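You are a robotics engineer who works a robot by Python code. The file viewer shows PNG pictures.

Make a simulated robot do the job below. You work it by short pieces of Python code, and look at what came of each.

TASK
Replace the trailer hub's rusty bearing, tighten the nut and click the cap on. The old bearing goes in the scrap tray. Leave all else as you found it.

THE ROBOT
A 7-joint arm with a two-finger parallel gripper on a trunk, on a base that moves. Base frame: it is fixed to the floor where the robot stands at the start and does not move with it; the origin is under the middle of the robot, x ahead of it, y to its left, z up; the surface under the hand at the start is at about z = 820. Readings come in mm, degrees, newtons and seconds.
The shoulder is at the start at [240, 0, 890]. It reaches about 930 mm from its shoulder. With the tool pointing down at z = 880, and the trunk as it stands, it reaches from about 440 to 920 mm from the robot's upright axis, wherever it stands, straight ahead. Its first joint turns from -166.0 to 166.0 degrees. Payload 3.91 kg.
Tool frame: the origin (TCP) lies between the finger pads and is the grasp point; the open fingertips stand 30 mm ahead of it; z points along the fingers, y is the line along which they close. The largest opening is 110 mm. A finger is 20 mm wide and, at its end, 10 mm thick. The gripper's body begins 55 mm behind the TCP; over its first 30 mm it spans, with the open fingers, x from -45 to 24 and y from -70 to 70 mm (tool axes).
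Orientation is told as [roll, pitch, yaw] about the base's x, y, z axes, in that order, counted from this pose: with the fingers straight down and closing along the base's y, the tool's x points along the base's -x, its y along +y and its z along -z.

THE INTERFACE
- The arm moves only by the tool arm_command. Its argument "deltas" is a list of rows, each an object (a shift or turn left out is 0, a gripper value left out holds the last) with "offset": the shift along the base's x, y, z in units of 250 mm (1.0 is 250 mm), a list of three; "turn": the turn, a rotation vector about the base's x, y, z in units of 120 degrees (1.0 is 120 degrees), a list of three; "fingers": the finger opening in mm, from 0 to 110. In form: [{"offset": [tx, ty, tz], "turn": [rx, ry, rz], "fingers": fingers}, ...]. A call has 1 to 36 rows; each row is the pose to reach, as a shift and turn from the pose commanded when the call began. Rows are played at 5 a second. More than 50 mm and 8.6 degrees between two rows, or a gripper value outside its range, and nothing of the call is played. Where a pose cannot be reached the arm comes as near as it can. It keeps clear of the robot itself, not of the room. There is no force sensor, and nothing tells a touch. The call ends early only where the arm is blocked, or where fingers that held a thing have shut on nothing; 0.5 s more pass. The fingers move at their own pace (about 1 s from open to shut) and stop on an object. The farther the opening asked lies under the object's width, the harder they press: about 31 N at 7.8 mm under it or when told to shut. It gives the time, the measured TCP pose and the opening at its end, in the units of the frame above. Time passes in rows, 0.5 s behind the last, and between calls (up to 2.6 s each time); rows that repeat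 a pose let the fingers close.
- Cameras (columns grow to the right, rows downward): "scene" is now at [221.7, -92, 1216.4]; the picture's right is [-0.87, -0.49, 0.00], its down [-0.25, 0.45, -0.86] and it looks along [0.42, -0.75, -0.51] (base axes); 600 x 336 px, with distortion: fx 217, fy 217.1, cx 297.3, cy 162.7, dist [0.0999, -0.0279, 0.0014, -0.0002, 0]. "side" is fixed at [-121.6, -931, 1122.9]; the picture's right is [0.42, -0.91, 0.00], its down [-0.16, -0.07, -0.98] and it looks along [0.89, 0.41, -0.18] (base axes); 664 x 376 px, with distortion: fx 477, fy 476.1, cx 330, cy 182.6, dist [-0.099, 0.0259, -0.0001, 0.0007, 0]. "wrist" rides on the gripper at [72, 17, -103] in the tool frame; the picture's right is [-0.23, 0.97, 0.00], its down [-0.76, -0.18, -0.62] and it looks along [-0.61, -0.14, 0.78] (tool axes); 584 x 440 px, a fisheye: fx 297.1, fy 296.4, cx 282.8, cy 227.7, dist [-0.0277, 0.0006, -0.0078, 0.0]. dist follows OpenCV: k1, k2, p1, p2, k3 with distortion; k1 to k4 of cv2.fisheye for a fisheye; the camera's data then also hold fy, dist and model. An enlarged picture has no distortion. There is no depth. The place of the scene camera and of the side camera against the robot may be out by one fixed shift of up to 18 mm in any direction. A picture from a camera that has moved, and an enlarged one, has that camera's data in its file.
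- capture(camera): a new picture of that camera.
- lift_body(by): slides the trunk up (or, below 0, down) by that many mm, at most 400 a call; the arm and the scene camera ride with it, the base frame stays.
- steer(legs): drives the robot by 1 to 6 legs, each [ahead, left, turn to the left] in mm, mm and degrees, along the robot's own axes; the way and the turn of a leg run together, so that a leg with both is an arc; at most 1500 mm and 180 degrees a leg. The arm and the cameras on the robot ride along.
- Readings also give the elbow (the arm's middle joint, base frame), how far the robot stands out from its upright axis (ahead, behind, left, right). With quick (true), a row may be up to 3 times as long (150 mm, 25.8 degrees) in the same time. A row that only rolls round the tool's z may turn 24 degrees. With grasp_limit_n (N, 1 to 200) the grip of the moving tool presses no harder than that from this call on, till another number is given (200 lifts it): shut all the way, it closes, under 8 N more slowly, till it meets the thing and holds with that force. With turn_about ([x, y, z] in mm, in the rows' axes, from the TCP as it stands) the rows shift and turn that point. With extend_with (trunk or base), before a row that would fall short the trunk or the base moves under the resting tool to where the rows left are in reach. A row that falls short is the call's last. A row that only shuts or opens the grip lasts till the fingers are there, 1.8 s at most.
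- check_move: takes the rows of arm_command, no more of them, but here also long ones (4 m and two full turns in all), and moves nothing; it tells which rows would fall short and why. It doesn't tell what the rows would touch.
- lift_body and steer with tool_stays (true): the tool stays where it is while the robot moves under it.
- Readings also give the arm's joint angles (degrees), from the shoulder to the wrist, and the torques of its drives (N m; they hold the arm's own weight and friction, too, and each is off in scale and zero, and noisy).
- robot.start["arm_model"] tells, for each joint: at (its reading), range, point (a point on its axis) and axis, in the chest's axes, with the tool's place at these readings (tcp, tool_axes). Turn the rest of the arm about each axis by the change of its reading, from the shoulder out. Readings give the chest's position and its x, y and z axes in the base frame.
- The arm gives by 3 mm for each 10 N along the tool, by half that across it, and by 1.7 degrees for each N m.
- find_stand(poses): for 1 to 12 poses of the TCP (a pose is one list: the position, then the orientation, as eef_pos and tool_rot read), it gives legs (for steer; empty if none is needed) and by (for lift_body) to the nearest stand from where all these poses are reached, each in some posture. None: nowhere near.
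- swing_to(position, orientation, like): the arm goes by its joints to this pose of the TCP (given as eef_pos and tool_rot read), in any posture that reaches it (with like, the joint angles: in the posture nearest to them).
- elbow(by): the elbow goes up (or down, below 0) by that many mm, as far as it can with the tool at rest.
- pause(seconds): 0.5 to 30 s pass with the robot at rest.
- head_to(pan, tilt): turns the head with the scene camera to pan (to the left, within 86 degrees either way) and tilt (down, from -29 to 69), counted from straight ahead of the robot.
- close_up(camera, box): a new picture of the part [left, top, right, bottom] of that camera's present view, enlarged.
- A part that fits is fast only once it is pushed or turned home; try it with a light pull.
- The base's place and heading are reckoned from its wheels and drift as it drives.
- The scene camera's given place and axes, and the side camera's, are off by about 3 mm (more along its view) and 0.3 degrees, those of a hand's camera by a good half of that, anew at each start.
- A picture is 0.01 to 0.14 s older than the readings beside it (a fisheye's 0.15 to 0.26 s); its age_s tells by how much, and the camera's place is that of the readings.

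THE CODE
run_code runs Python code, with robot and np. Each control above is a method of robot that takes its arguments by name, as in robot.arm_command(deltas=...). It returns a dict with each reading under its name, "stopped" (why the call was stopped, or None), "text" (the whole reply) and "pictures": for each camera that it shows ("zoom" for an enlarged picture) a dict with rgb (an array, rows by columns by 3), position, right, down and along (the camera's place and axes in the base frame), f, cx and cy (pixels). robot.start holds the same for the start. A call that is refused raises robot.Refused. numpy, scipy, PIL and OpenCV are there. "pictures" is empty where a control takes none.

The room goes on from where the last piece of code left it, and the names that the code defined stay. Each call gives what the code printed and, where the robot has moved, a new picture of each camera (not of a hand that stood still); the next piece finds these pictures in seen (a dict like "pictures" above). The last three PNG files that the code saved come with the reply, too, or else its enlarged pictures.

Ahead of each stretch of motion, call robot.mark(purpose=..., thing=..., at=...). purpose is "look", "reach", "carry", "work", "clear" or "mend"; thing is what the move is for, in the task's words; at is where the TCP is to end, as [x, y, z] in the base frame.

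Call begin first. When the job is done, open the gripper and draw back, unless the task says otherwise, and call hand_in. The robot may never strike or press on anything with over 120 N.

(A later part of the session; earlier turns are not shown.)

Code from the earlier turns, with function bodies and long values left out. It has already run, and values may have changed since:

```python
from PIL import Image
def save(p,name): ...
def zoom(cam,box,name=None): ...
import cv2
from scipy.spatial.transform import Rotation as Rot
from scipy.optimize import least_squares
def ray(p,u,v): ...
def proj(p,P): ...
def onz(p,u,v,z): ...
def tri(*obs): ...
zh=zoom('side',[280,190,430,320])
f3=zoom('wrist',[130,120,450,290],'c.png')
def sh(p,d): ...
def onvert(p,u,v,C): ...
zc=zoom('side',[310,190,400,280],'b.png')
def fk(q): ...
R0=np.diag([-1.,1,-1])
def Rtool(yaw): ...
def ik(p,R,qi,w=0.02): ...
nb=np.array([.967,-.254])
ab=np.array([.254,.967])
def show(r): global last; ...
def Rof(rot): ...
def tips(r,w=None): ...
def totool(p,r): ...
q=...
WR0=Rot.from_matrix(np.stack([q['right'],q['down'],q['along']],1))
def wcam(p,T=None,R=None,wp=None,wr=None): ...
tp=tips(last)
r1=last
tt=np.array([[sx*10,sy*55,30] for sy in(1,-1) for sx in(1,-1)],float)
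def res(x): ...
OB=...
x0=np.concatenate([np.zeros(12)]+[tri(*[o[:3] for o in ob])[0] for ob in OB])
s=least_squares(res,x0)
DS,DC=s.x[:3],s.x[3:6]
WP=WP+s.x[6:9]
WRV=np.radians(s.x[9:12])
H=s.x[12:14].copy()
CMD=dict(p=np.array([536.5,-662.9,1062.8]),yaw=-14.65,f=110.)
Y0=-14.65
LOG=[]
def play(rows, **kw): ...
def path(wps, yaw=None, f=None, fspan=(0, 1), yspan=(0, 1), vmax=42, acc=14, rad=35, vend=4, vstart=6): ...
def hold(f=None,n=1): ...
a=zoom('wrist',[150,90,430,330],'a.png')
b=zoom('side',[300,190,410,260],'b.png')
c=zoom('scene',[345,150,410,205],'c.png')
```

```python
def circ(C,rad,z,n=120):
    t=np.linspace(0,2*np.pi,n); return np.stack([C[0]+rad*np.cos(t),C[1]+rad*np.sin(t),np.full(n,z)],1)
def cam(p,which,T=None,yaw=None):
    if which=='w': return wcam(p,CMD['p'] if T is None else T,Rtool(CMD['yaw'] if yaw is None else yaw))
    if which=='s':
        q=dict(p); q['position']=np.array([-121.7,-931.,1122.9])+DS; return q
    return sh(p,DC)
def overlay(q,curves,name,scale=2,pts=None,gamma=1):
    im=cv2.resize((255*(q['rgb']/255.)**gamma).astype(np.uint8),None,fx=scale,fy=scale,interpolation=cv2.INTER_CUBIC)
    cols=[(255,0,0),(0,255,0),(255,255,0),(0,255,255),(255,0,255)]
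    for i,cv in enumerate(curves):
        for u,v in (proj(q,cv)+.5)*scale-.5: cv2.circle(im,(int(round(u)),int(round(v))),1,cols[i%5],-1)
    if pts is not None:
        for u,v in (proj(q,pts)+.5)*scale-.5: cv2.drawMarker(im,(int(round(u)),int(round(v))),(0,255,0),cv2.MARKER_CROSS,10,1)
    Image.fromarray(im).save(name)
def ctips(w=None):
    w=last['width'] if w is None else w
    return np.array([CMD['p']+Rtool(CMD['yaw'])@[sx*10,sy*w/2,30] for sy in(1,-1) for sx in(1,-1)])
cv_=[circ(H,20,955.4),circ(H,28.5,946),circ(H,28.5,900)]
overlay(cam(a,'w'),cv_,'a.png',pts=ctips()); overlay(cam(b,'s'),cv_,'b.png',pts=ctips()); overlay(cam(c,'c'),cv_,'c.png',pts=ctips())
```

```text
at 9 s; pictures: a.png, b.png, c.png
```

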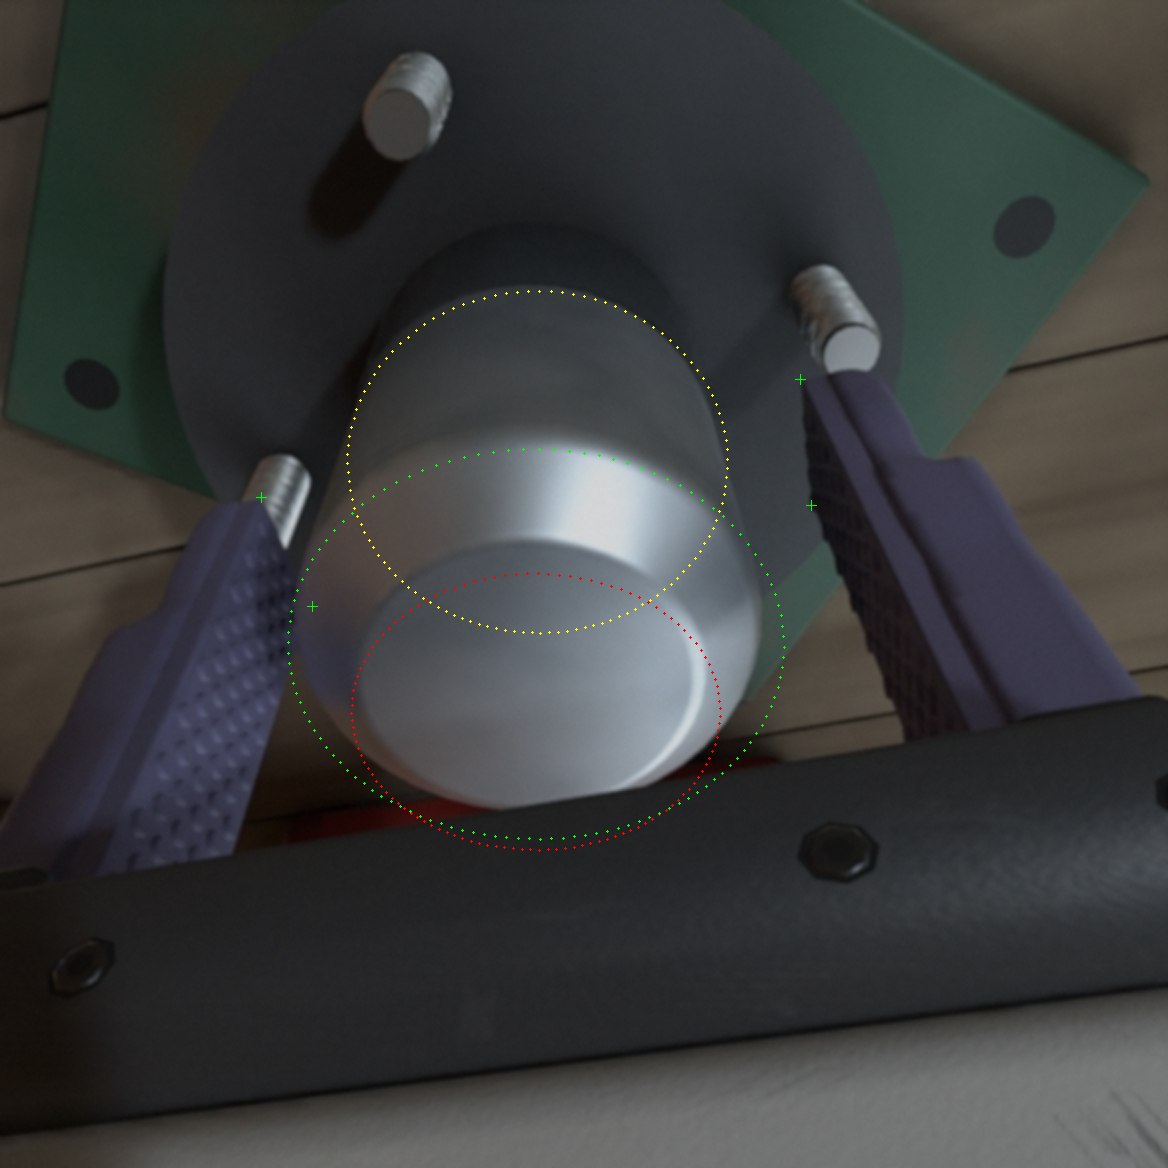

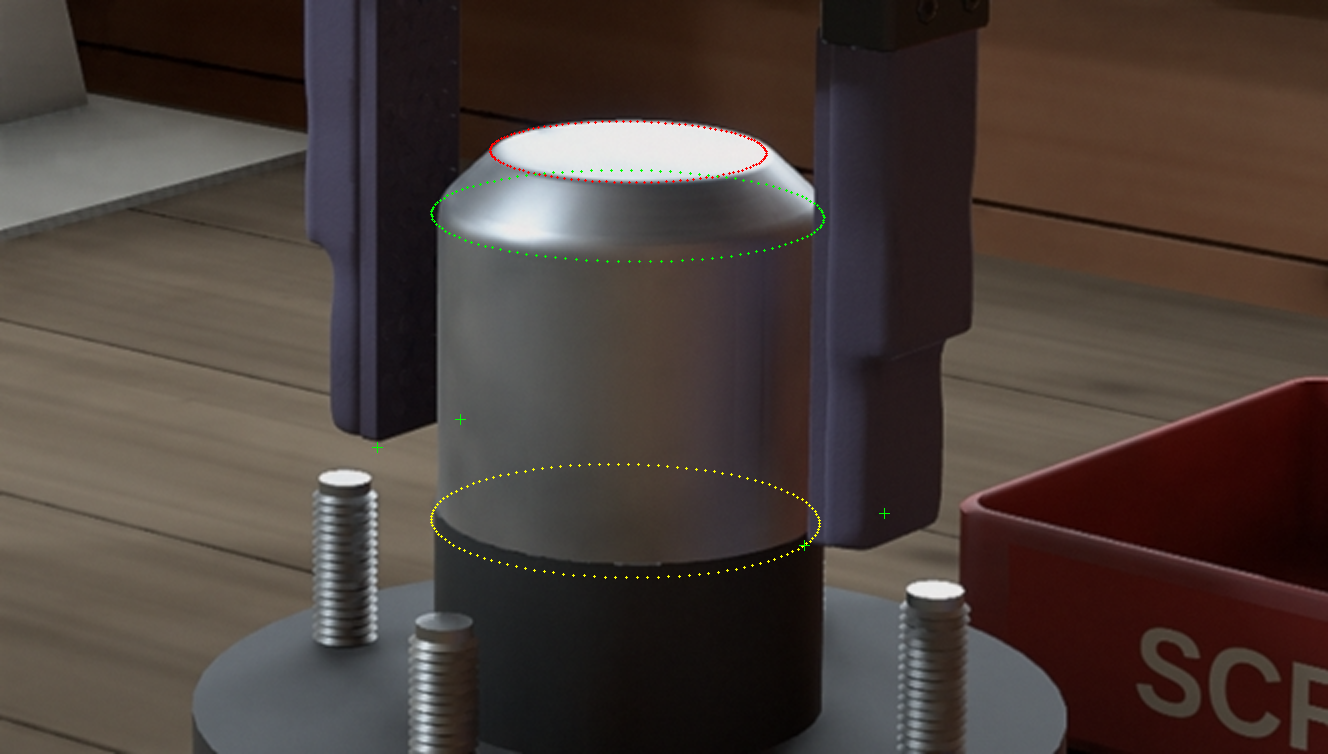

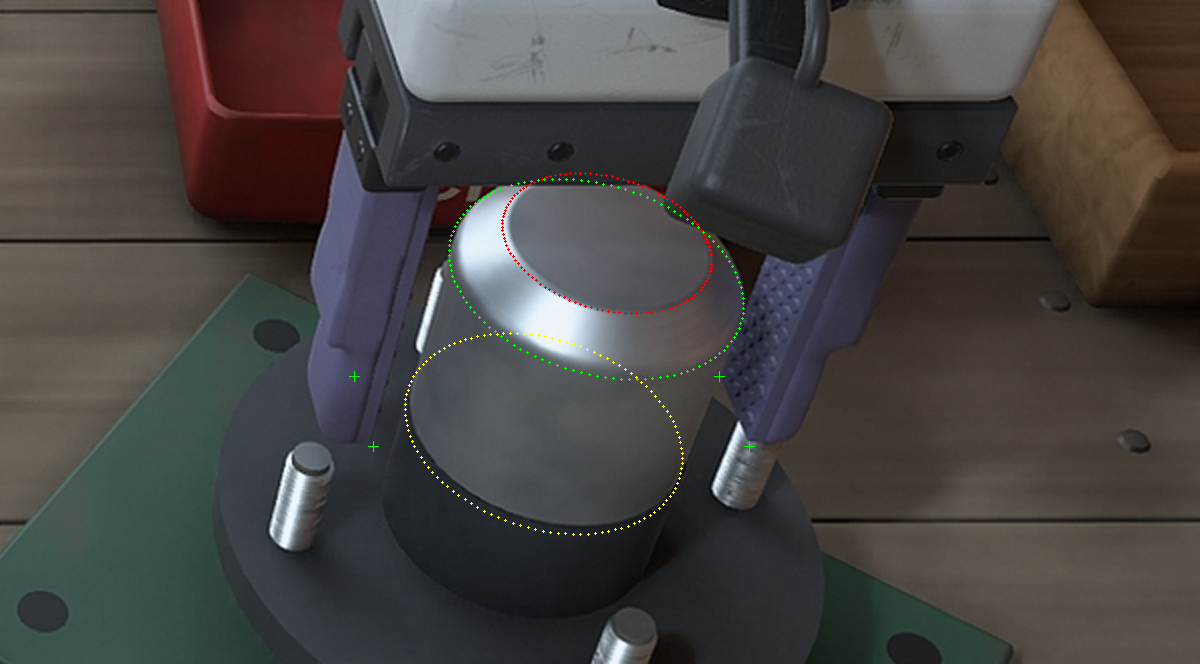

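```python
r=robot.close_up(camera='wrist',box=[150,90,430,330]); print(r['text']); a=r['pictures']['zoom']
cv_=[circ(H,20,955.4),circ(H,28,947),circ(H,28,902)]
overlay(cam(a,'w'),cv_,'a.png',pts=ctips())
```

```text
1.74 times; it has an f, cx and cy of its own
at 9 s; pictures: a.png
```

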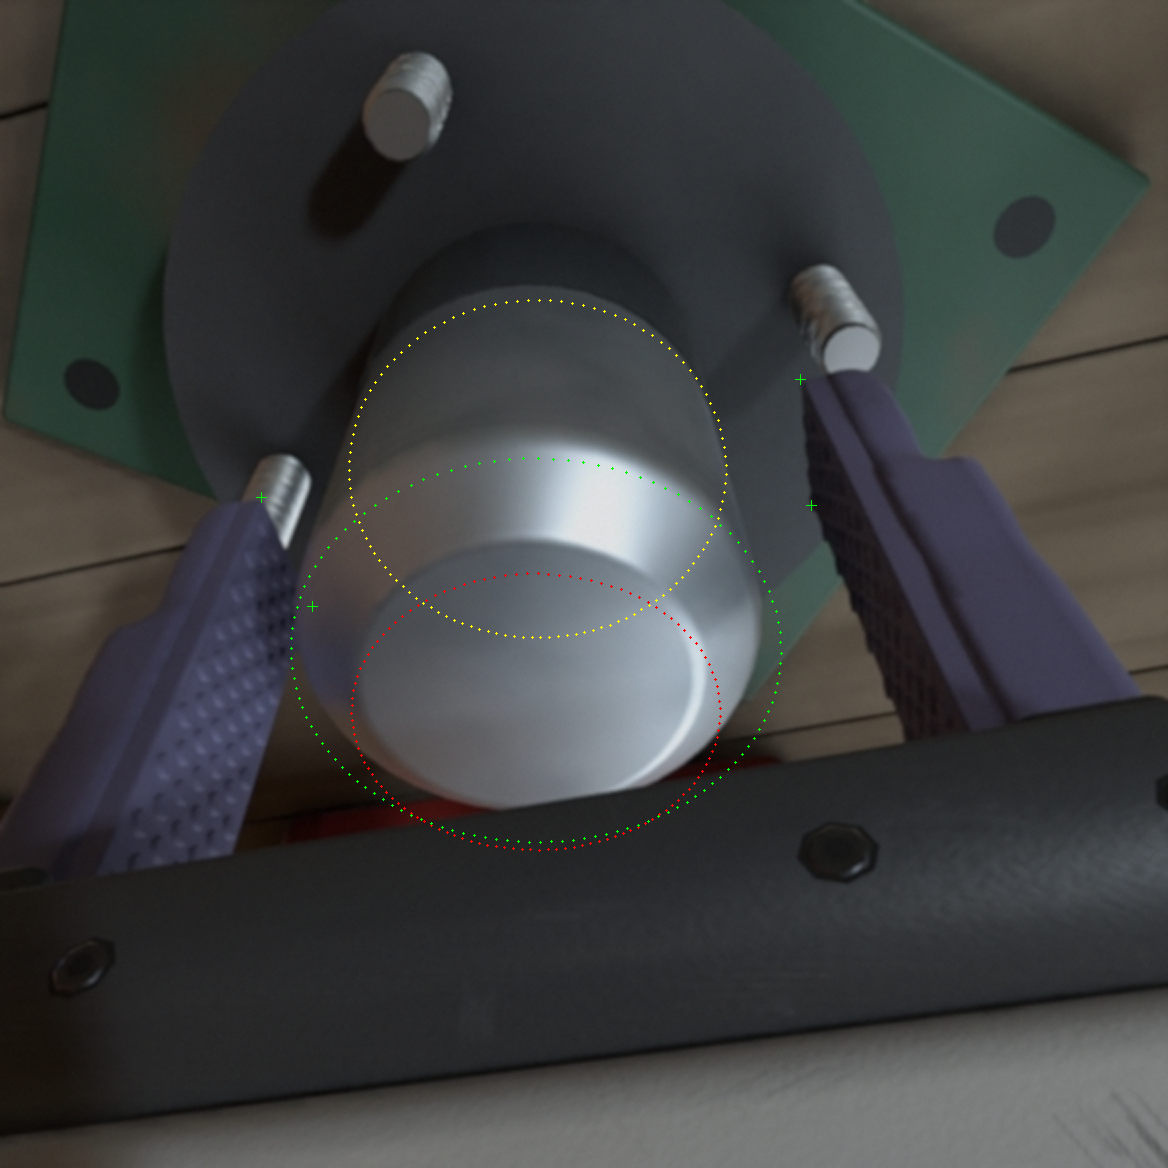

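```python
print({k:(v if k!='rgb' else v.shape) for k,v in a.items()})
q=cam(a,'w'); print(q['position'],WP)
P=np.array([[563.94,-617.54,897.5],[549.59,-717.06,897.5],[590.4,-548.5,829.6]])
print(proj(q,P)*2, proj(a,P)*2)
w=seen['wrist']
overlay(cam(w,'w'),cv_,'a.png',pts=np.vstack([ctips(),P]))
```

```text
{'position': array([ 490.9, -634.1, 1039.1]), 'right': array([ 0.47,  0.89, -0.  ]), 'down': array([ 0.69, -0.36,  0.62]), 'along': array([ 0.55, -0.29, -0.78]), 'f': 516.4, 'cx': 273.6, 'cy': 333.9, 'age_s': 0.247, 'rgb': (584, 584, 3)}
[ 489.24 -630.5  1039.43] [  73.31   18.17 -103.43]
[[ 865.47  374.85]
 [ 248.58  573.82]
 [1173.    184.75]] [[ 892.33  359.84]
 [ 263.71  560.4 ]
 [1199.31  174.23]]
at 9 s; pictures: a.png
```

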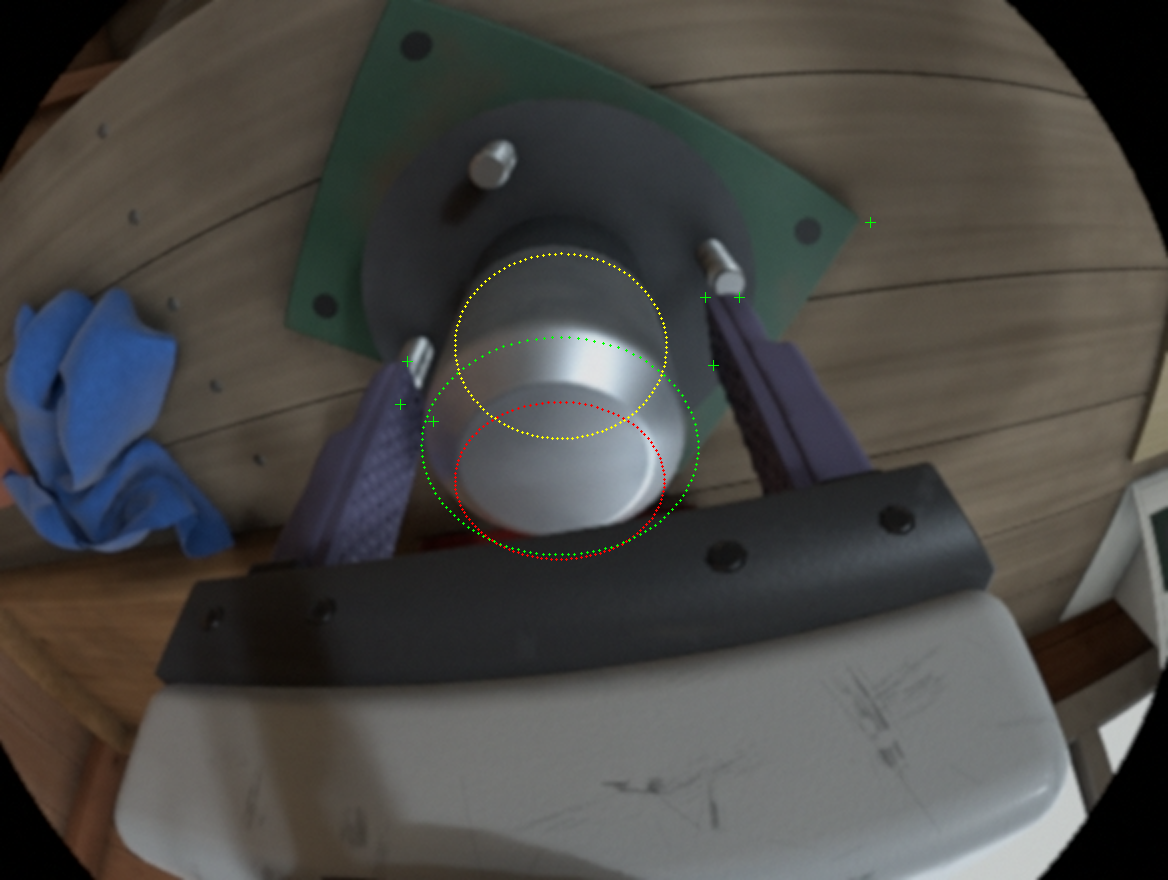

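```python
r=robot.capture(camera='wrist'); print(r['text'])
r=robot.pause(seconds=0.5); show(r)
a_old=a
a=zoom('wrist',[150,90,430,330])
print(np.abs(a['rgb'].astype(int)-a_old['rgb']).mean())
overlay(cam(a,'w'),cv_,'a.png',pts=np.vstack([ctips(),P]))
```

```text
taken
{'stopped': None, 'clock': 9.5, 'eef_pos': [554.8, -667.2, 935.5], 'tool_rot': [-0.1, 0.0, -14.6], 'width': 78.0, 'joint angles': [-29.7, 103.5, 81.0, 108.5, 74.3, 94.0, 99.6], 'joint torques': [-0.54, 19.41, -4.85, -0.9, -0.23, 0.11, 0.01]}
4.463198614499281
at 10 s; pictures: scene, wrist, side, a.png
```

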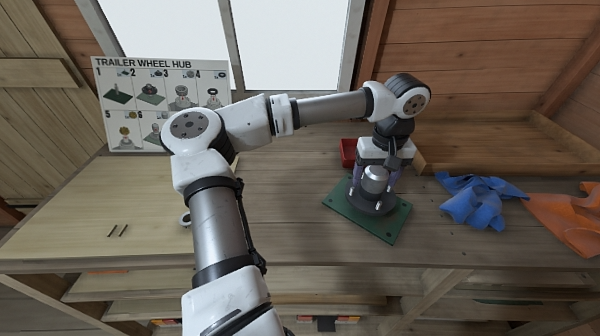

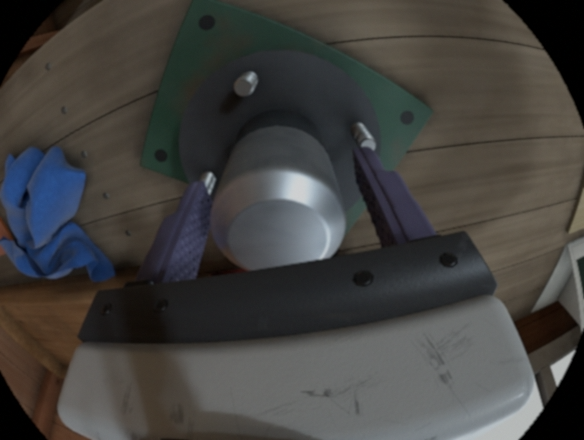

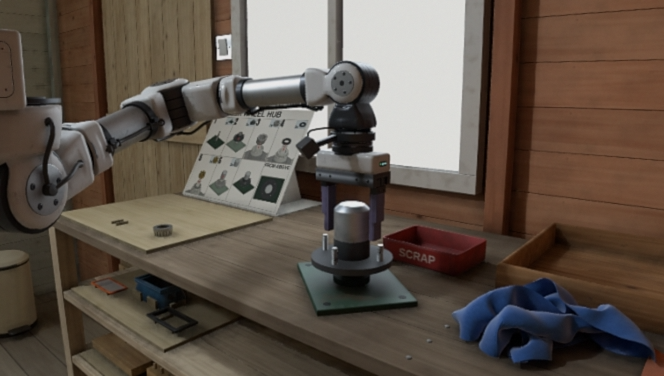

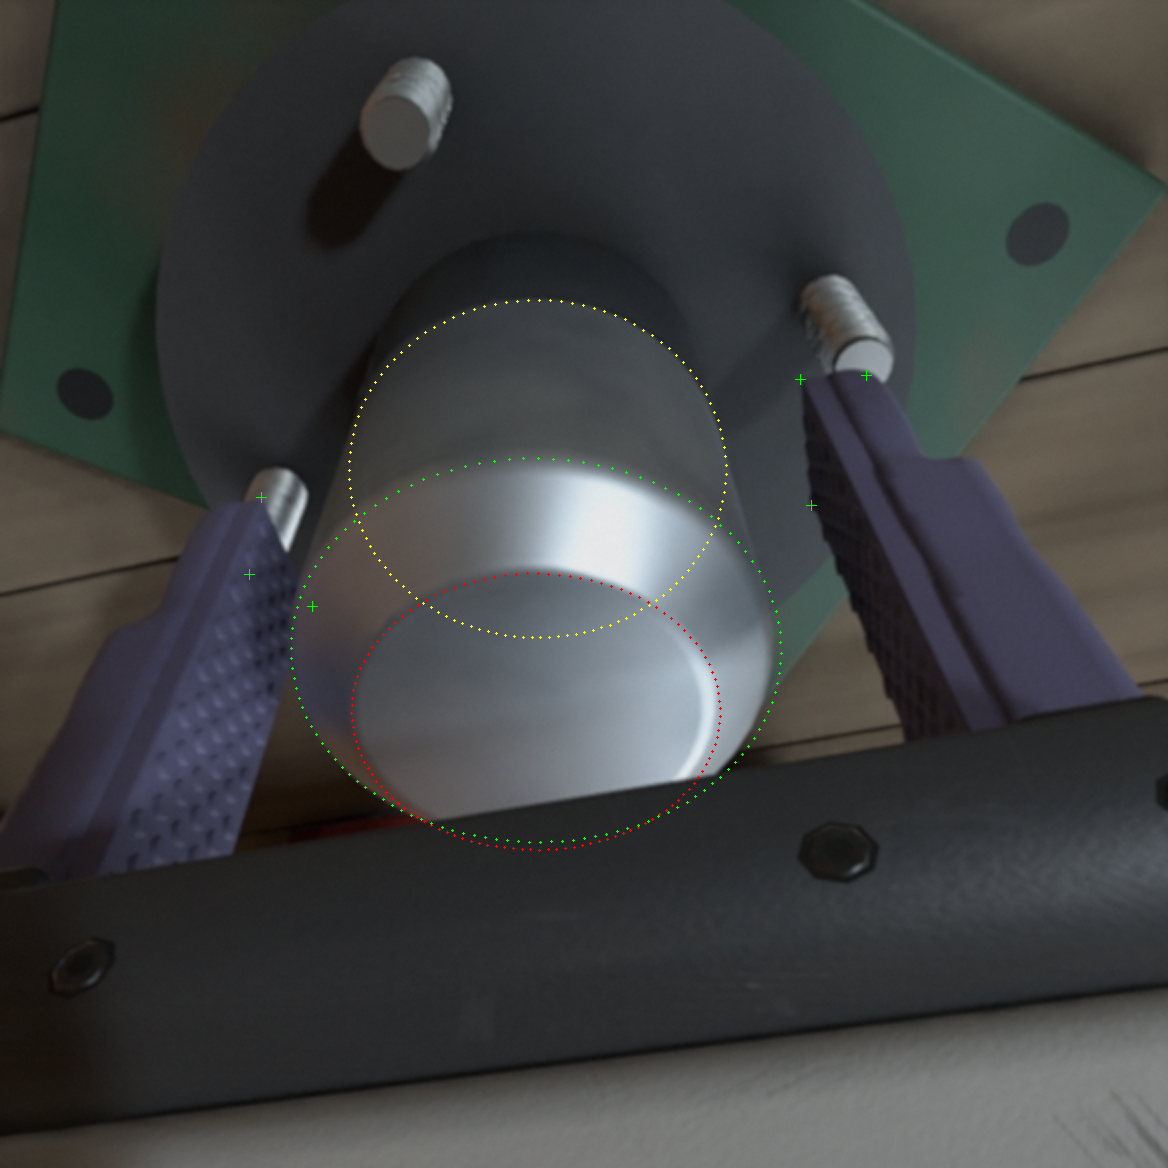

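```python
cap_seated_w=a; cap_seated_s=zoom('side',[325,195,385,262])
robot.mark(purpose='work',thing='cap',at=[H[0],H[1],958])
r=play(hold(0)+[(H[0],H[1],936+dz,Y0,None) for dz in (2,5,8,11,14,18,22)])
b=zoom('side',[290,170,420,290],'b.png')
```

```text
{'stopped': None, 'clock': 12.6, 'eef_pos': [555.9, -667.9, 958.4], 'tool_rot': [-0.1, 0.0, -14.6], 'width': 54.8, 'joint angles': [-29.7, 105.0, 79.0, 107.2, 72.3, 95.7, 100.1], 'joint torques': [-0.52, 19.32, -5.14, -1.06, -0.2, 0.07, -0.01]}
  rows 8 cmd [ 555.57 -666.62  958.  ] -14.7 meas-cmd [ 0.33 -1.28  0.4 ] 0.05
at 13 s; pictures: scene, wrist, side, b.png
```

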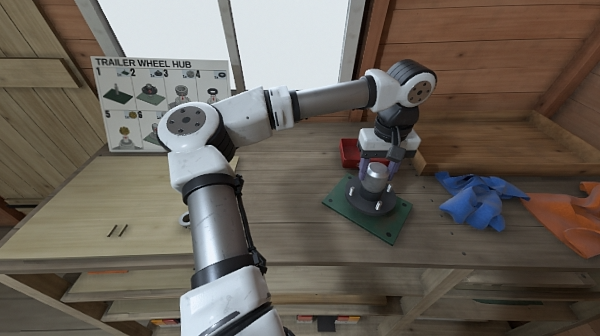

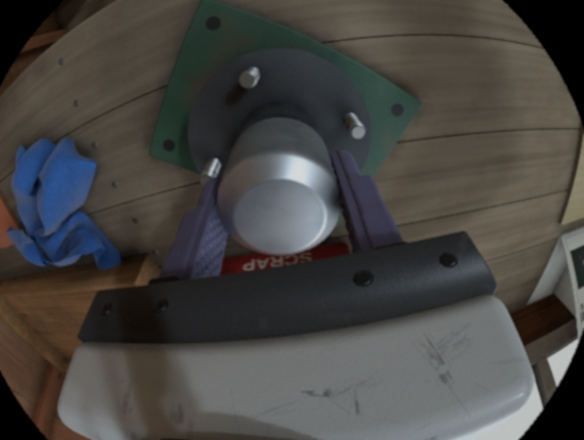

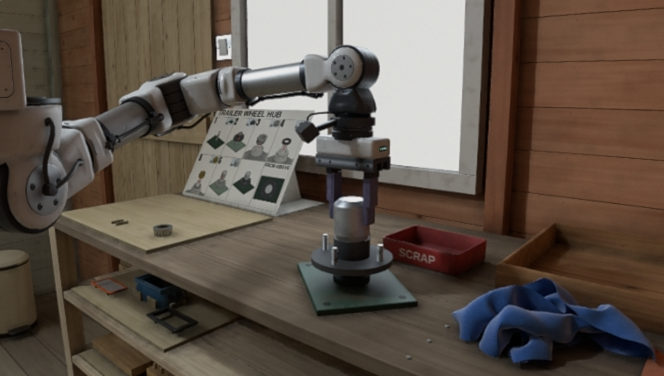

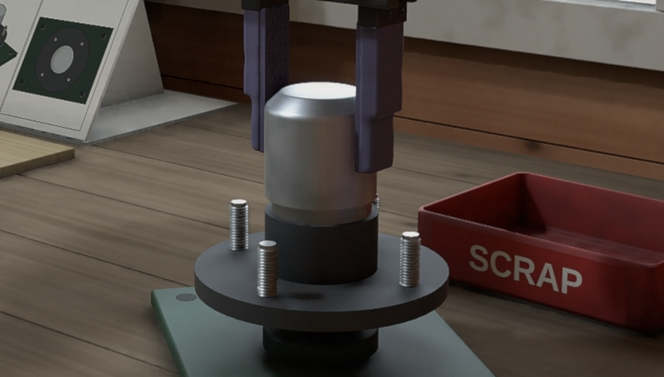

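```python
b=zoom('side',[325,190,385,257],'b.png')
a=zoom('wrist',[200,100,360,260],'a.png')
c=zoom('scene',[350,155,405,205],'c.png')
print(b['f'],b['cx'],b['cy'])
```

```text
2667.7 191.7 -41.6
at 13 s; pictures: b.png, a.png, c.png
```

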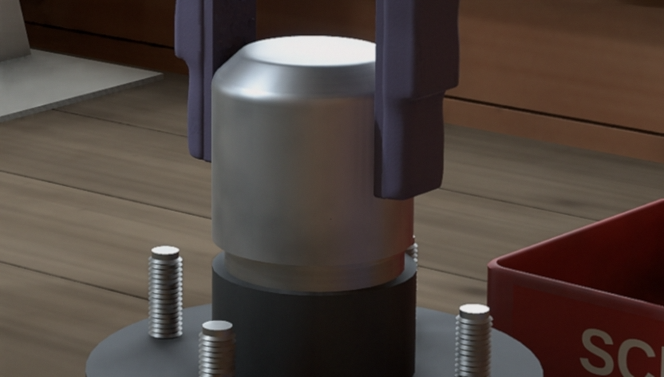

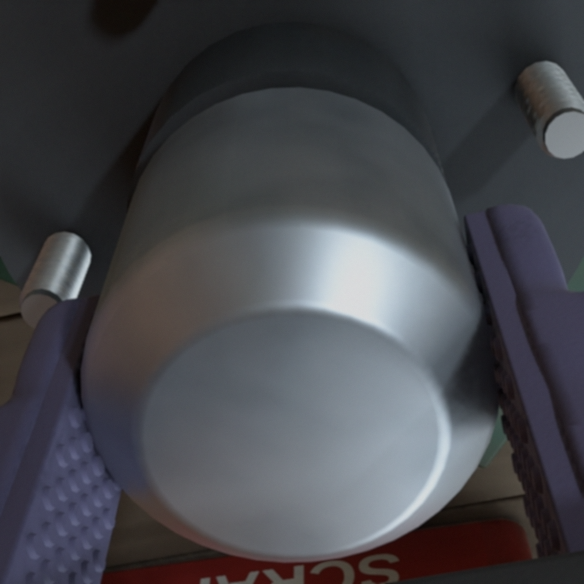

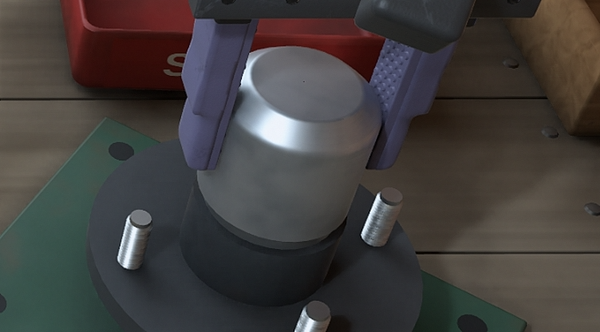

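```python
print([onvert(cam(zh,'s'),u,v,[434.5,-665.5]) for u,v in[(222,348),(222,364)]])
print([onvert(cam(zh,'s'),u,v,[521,-784.5]) for u,v in[(512,321),(512,337)]])
def bench(dep,al): return nb*dep+ab*al
CAPP=bench(690,-295); NUTP=bench(660,-185); print(CAPP,NUTP)
robot.mark(purpose='carry',thing='cap',at=[*CAPP,880])
r=play(path([[*H,1050],[*CAPP,1030],[*CAPP,892]],rad=32,vstart=8))
b=zoom('side',[230,170,330,270],'b.png')
c=zoom('scene',[265,160,335,225],'c.png')
d=zoom('side',[325,195,385,257],'a.png')
```

```text
[(0.0, 828.7), (-0.0, 820.5)]
[(0.3, 829.6), (0.5, 821.1)]
[ 592.3  -460.52] [ 591.23 -346.53]
{'stopped': None, 'clock': 15.5, 'eef_pos': [592.2, -461.1, 891.4], 'tool_rot': [-0.1, 0.0, -14.6], 'width': 54.7, 'joint angles': [-63.3, 99.3, 82.7, 123.3, 78.2, 90.9, 119.4], 'joint torques': [-0.19, 16.5, -4.57, -0.52, -0.12, 0.04, 0.01]}
  rows 13 cmd [ 592.3  -460.52  892.  ] -14.6 meas-cmd [-0.1  -0.58 -0.6 ] 0.05
at 16 s; pictures: scene, wrist, side, b.png, c.png, a.png
```

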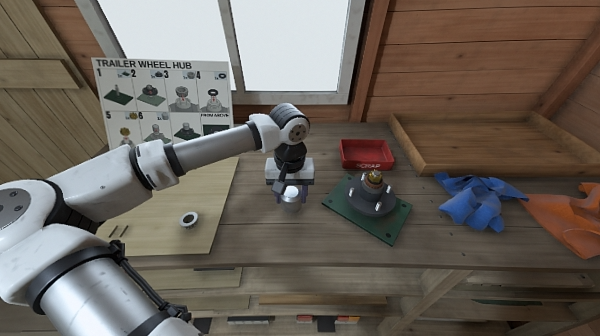

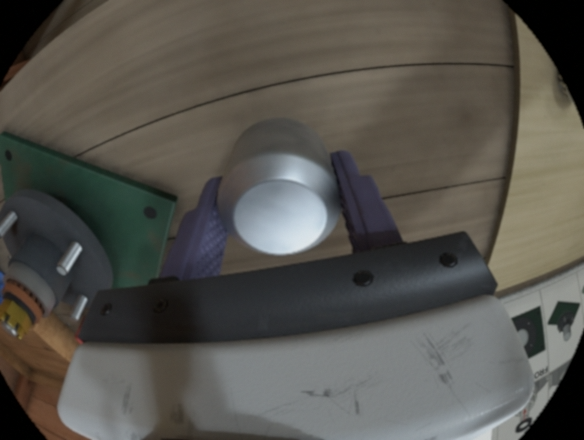

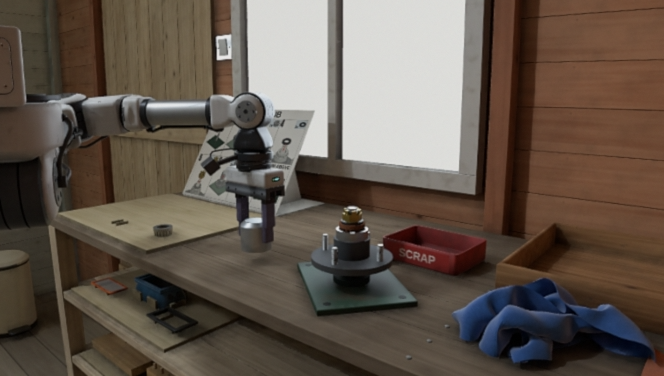

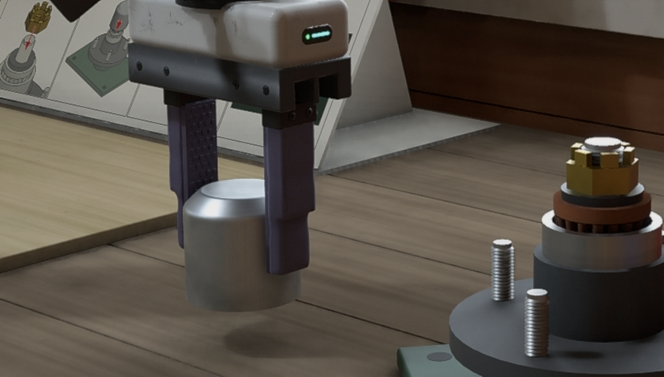

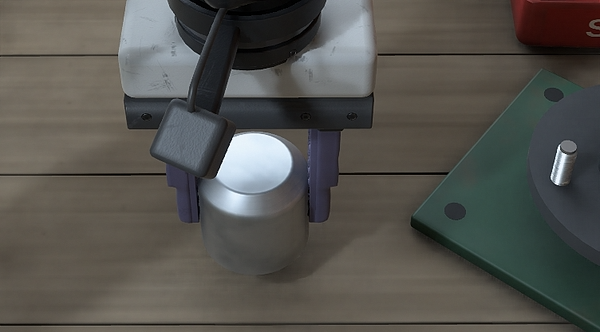

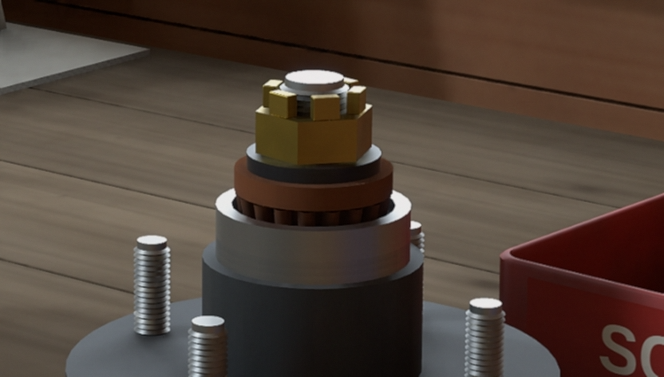

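```python
print('cap',[onvert(cam(b,'s'),u,v,CAPP) for u,v in[(188,297),(300,294),(241,191)]])
stack_s=d; q=cam(d,'s')
for n,(u,v) in dict(spL=(285,77),spR=(344,77),hexTL=(256,112),hexTR=(372,108),wTL=(246,151),wTR=(381,151),wBL=(246,165),bTL=(235,166),bTR=(393,166),bBL=(235,190),colL=(216,204),colR=(411,204),hubL=(202,256),hubR=(423,256)).items(): print(n,onvert(q,u,v,H))
stack_c=zoom('scene',[355,162,395,200])
cv_=[circ(H,7.6,948),circ(H,17.5,929),circ(H,20.5,925.2),circ(H,25.3,915),circ(H,28.6,902)]
overlay(q,cv_,'a.png',scale=2)
overlay(cam(stack_c,'c'),[],'b.png',scale=3,gamma=.7)
stack_w=zoom('wrist',[0,250,80,350],'c.png')
```

```text
cap [(-25.3, 844.0), (29.3, 842.6), (1.8, 896.4)]
spL (-6.8, 949.4)
spR (8.3, 949.6)
hexTL (-14.2, 940.1)
hexTR (15.6, 941.5)
wTL (-16.8, 929.7)
wTR (18.0, 930.1)
wBL (-16.8, 926.0)
bTL (-19.6, 925.7)
bTR (21.2, 926.2)
bBL (-19.6, 919.3)
colL (-24.5, 915.5)
colR (25.9, 916.1)
hubL (-28.1, 901.4)
hubR (29.2, 902.2)
at 16 s; pictures: a.png, b.png, c.png
```

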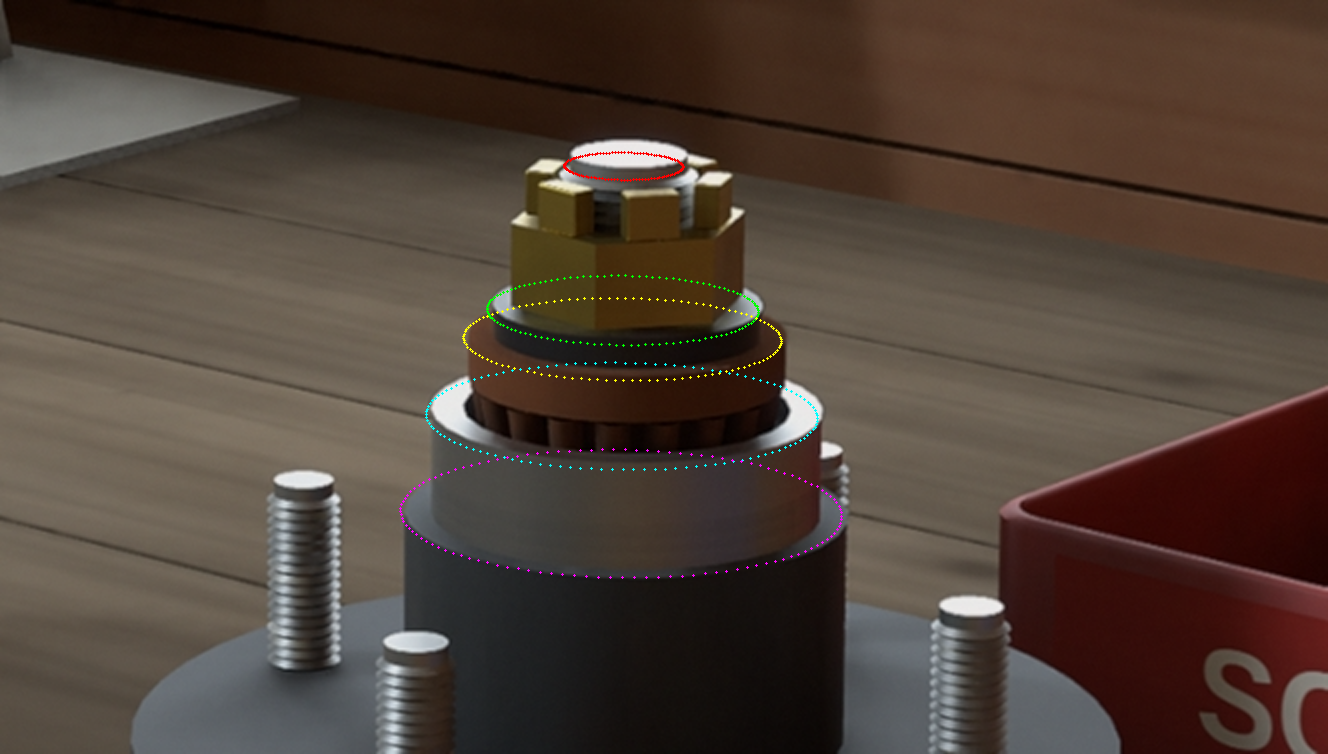

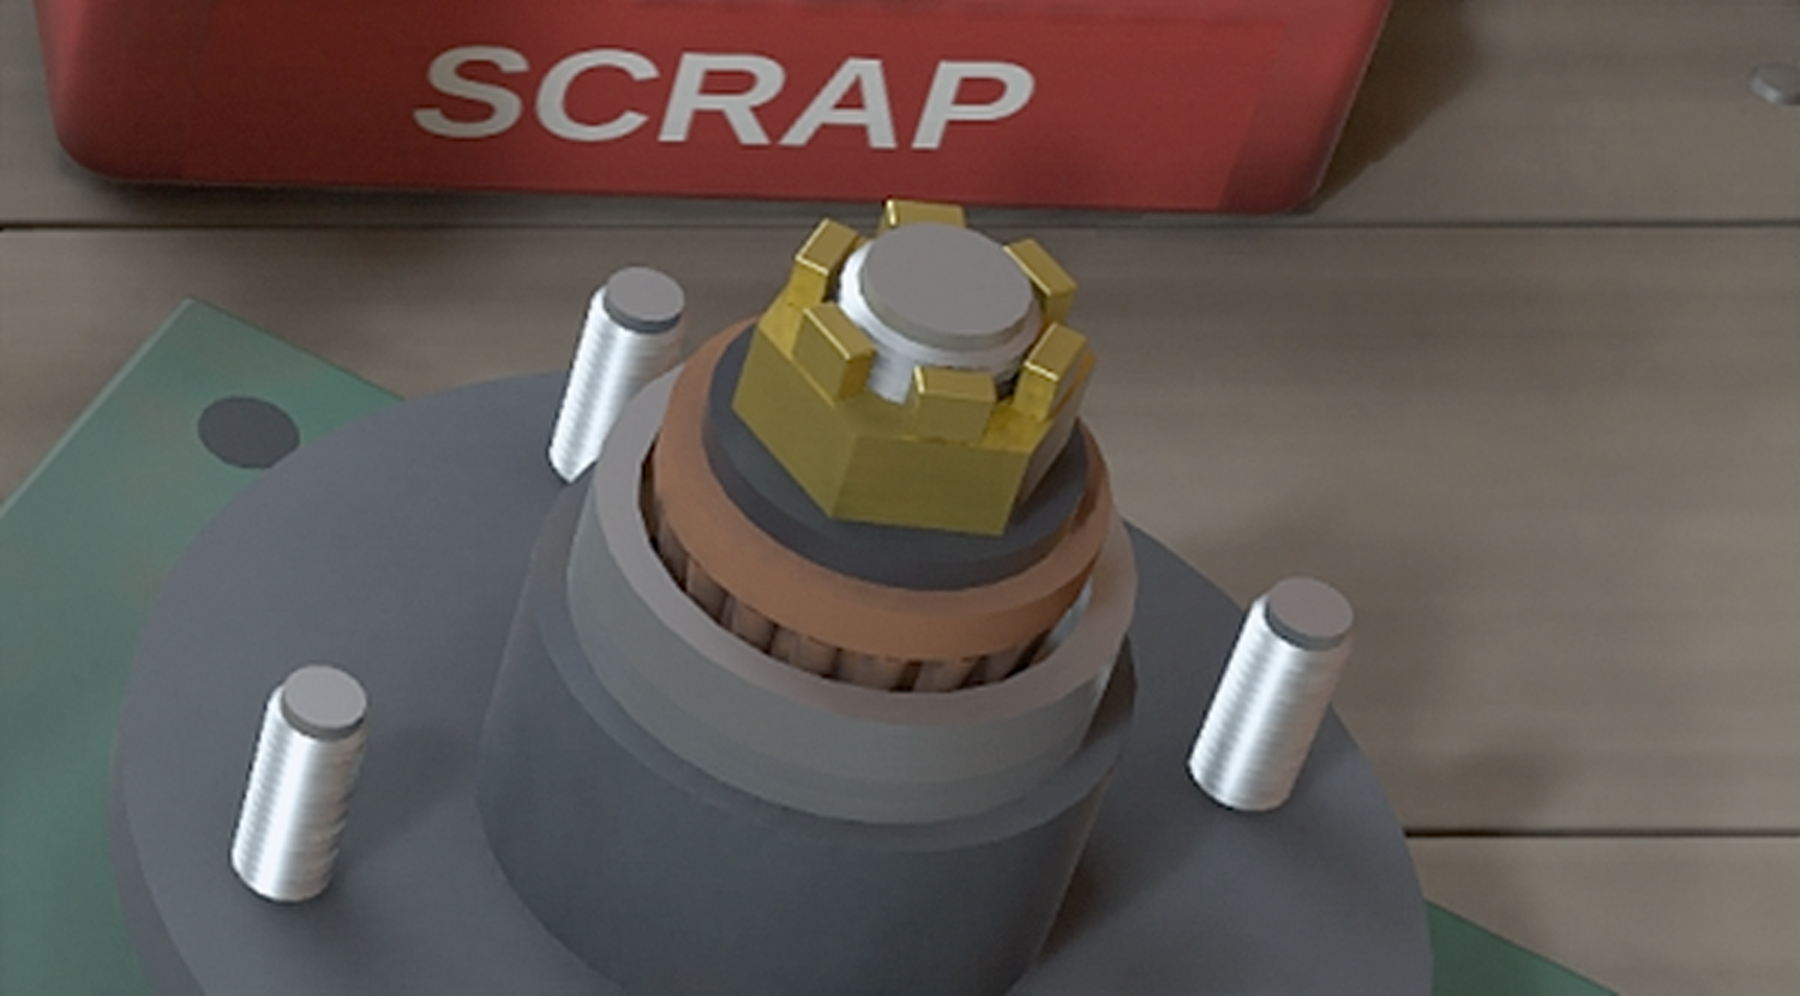

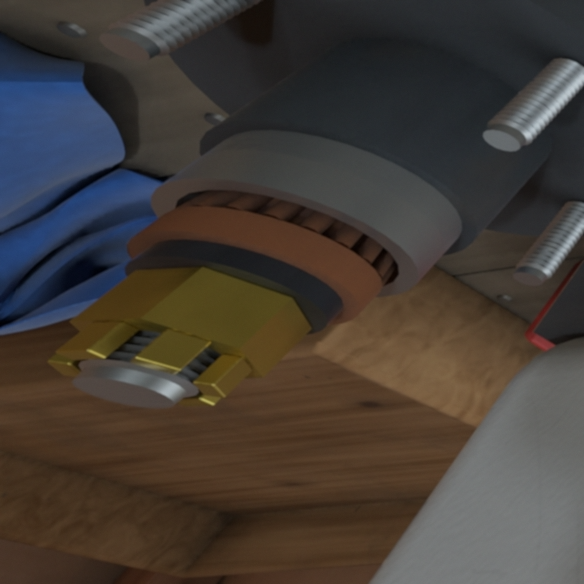

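```python
for uv in [(735,408),(833,515),(1003,534)]:
    X=onz(cam(stack_c,'c'),uv[0]/3,uv[1]/3,930); print(X, np.hypot(*(X[:2]-H)), np.degrees(np.arctan2(X[1]-H[1],X[0]-H[0]))%60)
CAPZ=868.8
r=play(path([[*CAPP,CAPZ]],vend=2))
robot.mark(purpose='clear',thing='cap',at=[*CAPP,CAPZ])
r=play(hold(72))
robot.mark(purpose='reach',thing='nut',at=[*H,961.6])
NY=-52.9
r=play(path([[*CAPP,985],[*H,1020],[*H,961.6]],yaw=NY,yspan=(.15,.8),f=44,fspan=(.3,1),vend=1))
r=robot.pause(seconds=0.5); show(r)
a=zoom('wrist',[225,125,335,225]); b=zoom('side',[325,195,385,257]); c=zoom('scene',[355,162,395,200])
def hexa(C,R,z,ang):
    V=np.array([[C[0]+R*np.cos(np.radians(ang+60*k)),C[1]+R*np.sin(np.radians(ang+60*k)),z] for k in range(7)])
    return np.vstack([np.linspace(V[k],V[k+1],15) for k in range(6)])
cv_=[circ(H,7.6,949.5),hexa(H,15.4,930,7.1),circ(H,17.5,930),circ(H,20.5,926),circ(H,25.3,916)]
overlay(cam(a,'w'),cv_,'a.png',pts=ctips(),gamma=.8); overlay(cam(b,'s'),cv_,'b.png',pts=ctips(),gamma=.8)
WOBS=[(a,CMD['p'].copy(),CMD['yaw'])]
```

```text
[ 561.75 -653.39  930.  ] 14.596326514167162 4.960964805592994
[ 546.88 -655.46  930.  ] 14.143060792405365 7.910662982152289
[ 540.7  -669.51  930.  ] 15.147477333235718 10.995372164871355
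{'stopped': None, 'clock': 16.6, 'eef_pos': [590.5, -462.4, 868.3], 'tool_rot': [-0.1, 0.0, -14.6], 'width': 54.7, 'joint angles': [-63.2, 97.8, 85.5, 124.0, 81.0, 89.3, 118.9], 'joint torques': [0.17, 17.41, -4.48, -0.17, -0.23, 0.08, -0.05]}
  rows 3 cmd [ 592.3  -460.52  868.8 ] -14.6 meas-cmd [-1.8  -1.88 -0.5 ] 0.05
{'stopped': None, 'clock': 17.1, 'eef_pos': [590.5, -462.5, 868.3], 'tool_rot': [-0.1, 0.0, -14.6], 'width': 71.5, 'joint angles': [-63.1, 97.9, 85.5, 124.0, 81.0, 89.3, 118.9], 'joint torques': [-0.51, 16.97, -4.54, -0.24, -0.24, 0.1, 0.01]}
  rows 1 cmd [ 592.3  -460.52  868.8 ] -14.6 meas-cmd [-1.8  -1.98 -0.5 ] 0.05
{'stopped': None, 'clock': 20.1, 'eef_pos': [554.3, -667.8, 960.8], 'tool_rot': [-0.2, 0.1, -52.8], 'width': 43.5, 'joint angles': [-29.6, 105.3, 79.2, 107.0, 71.9, 95.4, 138.4], 'joint torques': [-0.41, 18.55, -4.82, -1.18, -0.15, 0.08, -0.03]}
  rows 13 cmd [ 555.57 -666.62  961.6 ] -52.9 meas-cmd [-1.27 -1.18 -0.8 ] 0.1
{'stopped': None, 'clock': 20.6, 'eef_pos': [554.3, -667.7, 961.0], 'tool_rot': [-0.2, 0.1, -52.8], 'width': 43.5, 'joint angles': [-29.6, 105.3, 79.2, 107.0, 71.9, 95.4, 138.4], 'joint torques': [-0.44, 19.3, -5.06, -1.11, -0.22, 0.12, 0.02]}
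at 21 s; pictures: scene, wrist, side, a.png, b.png
```

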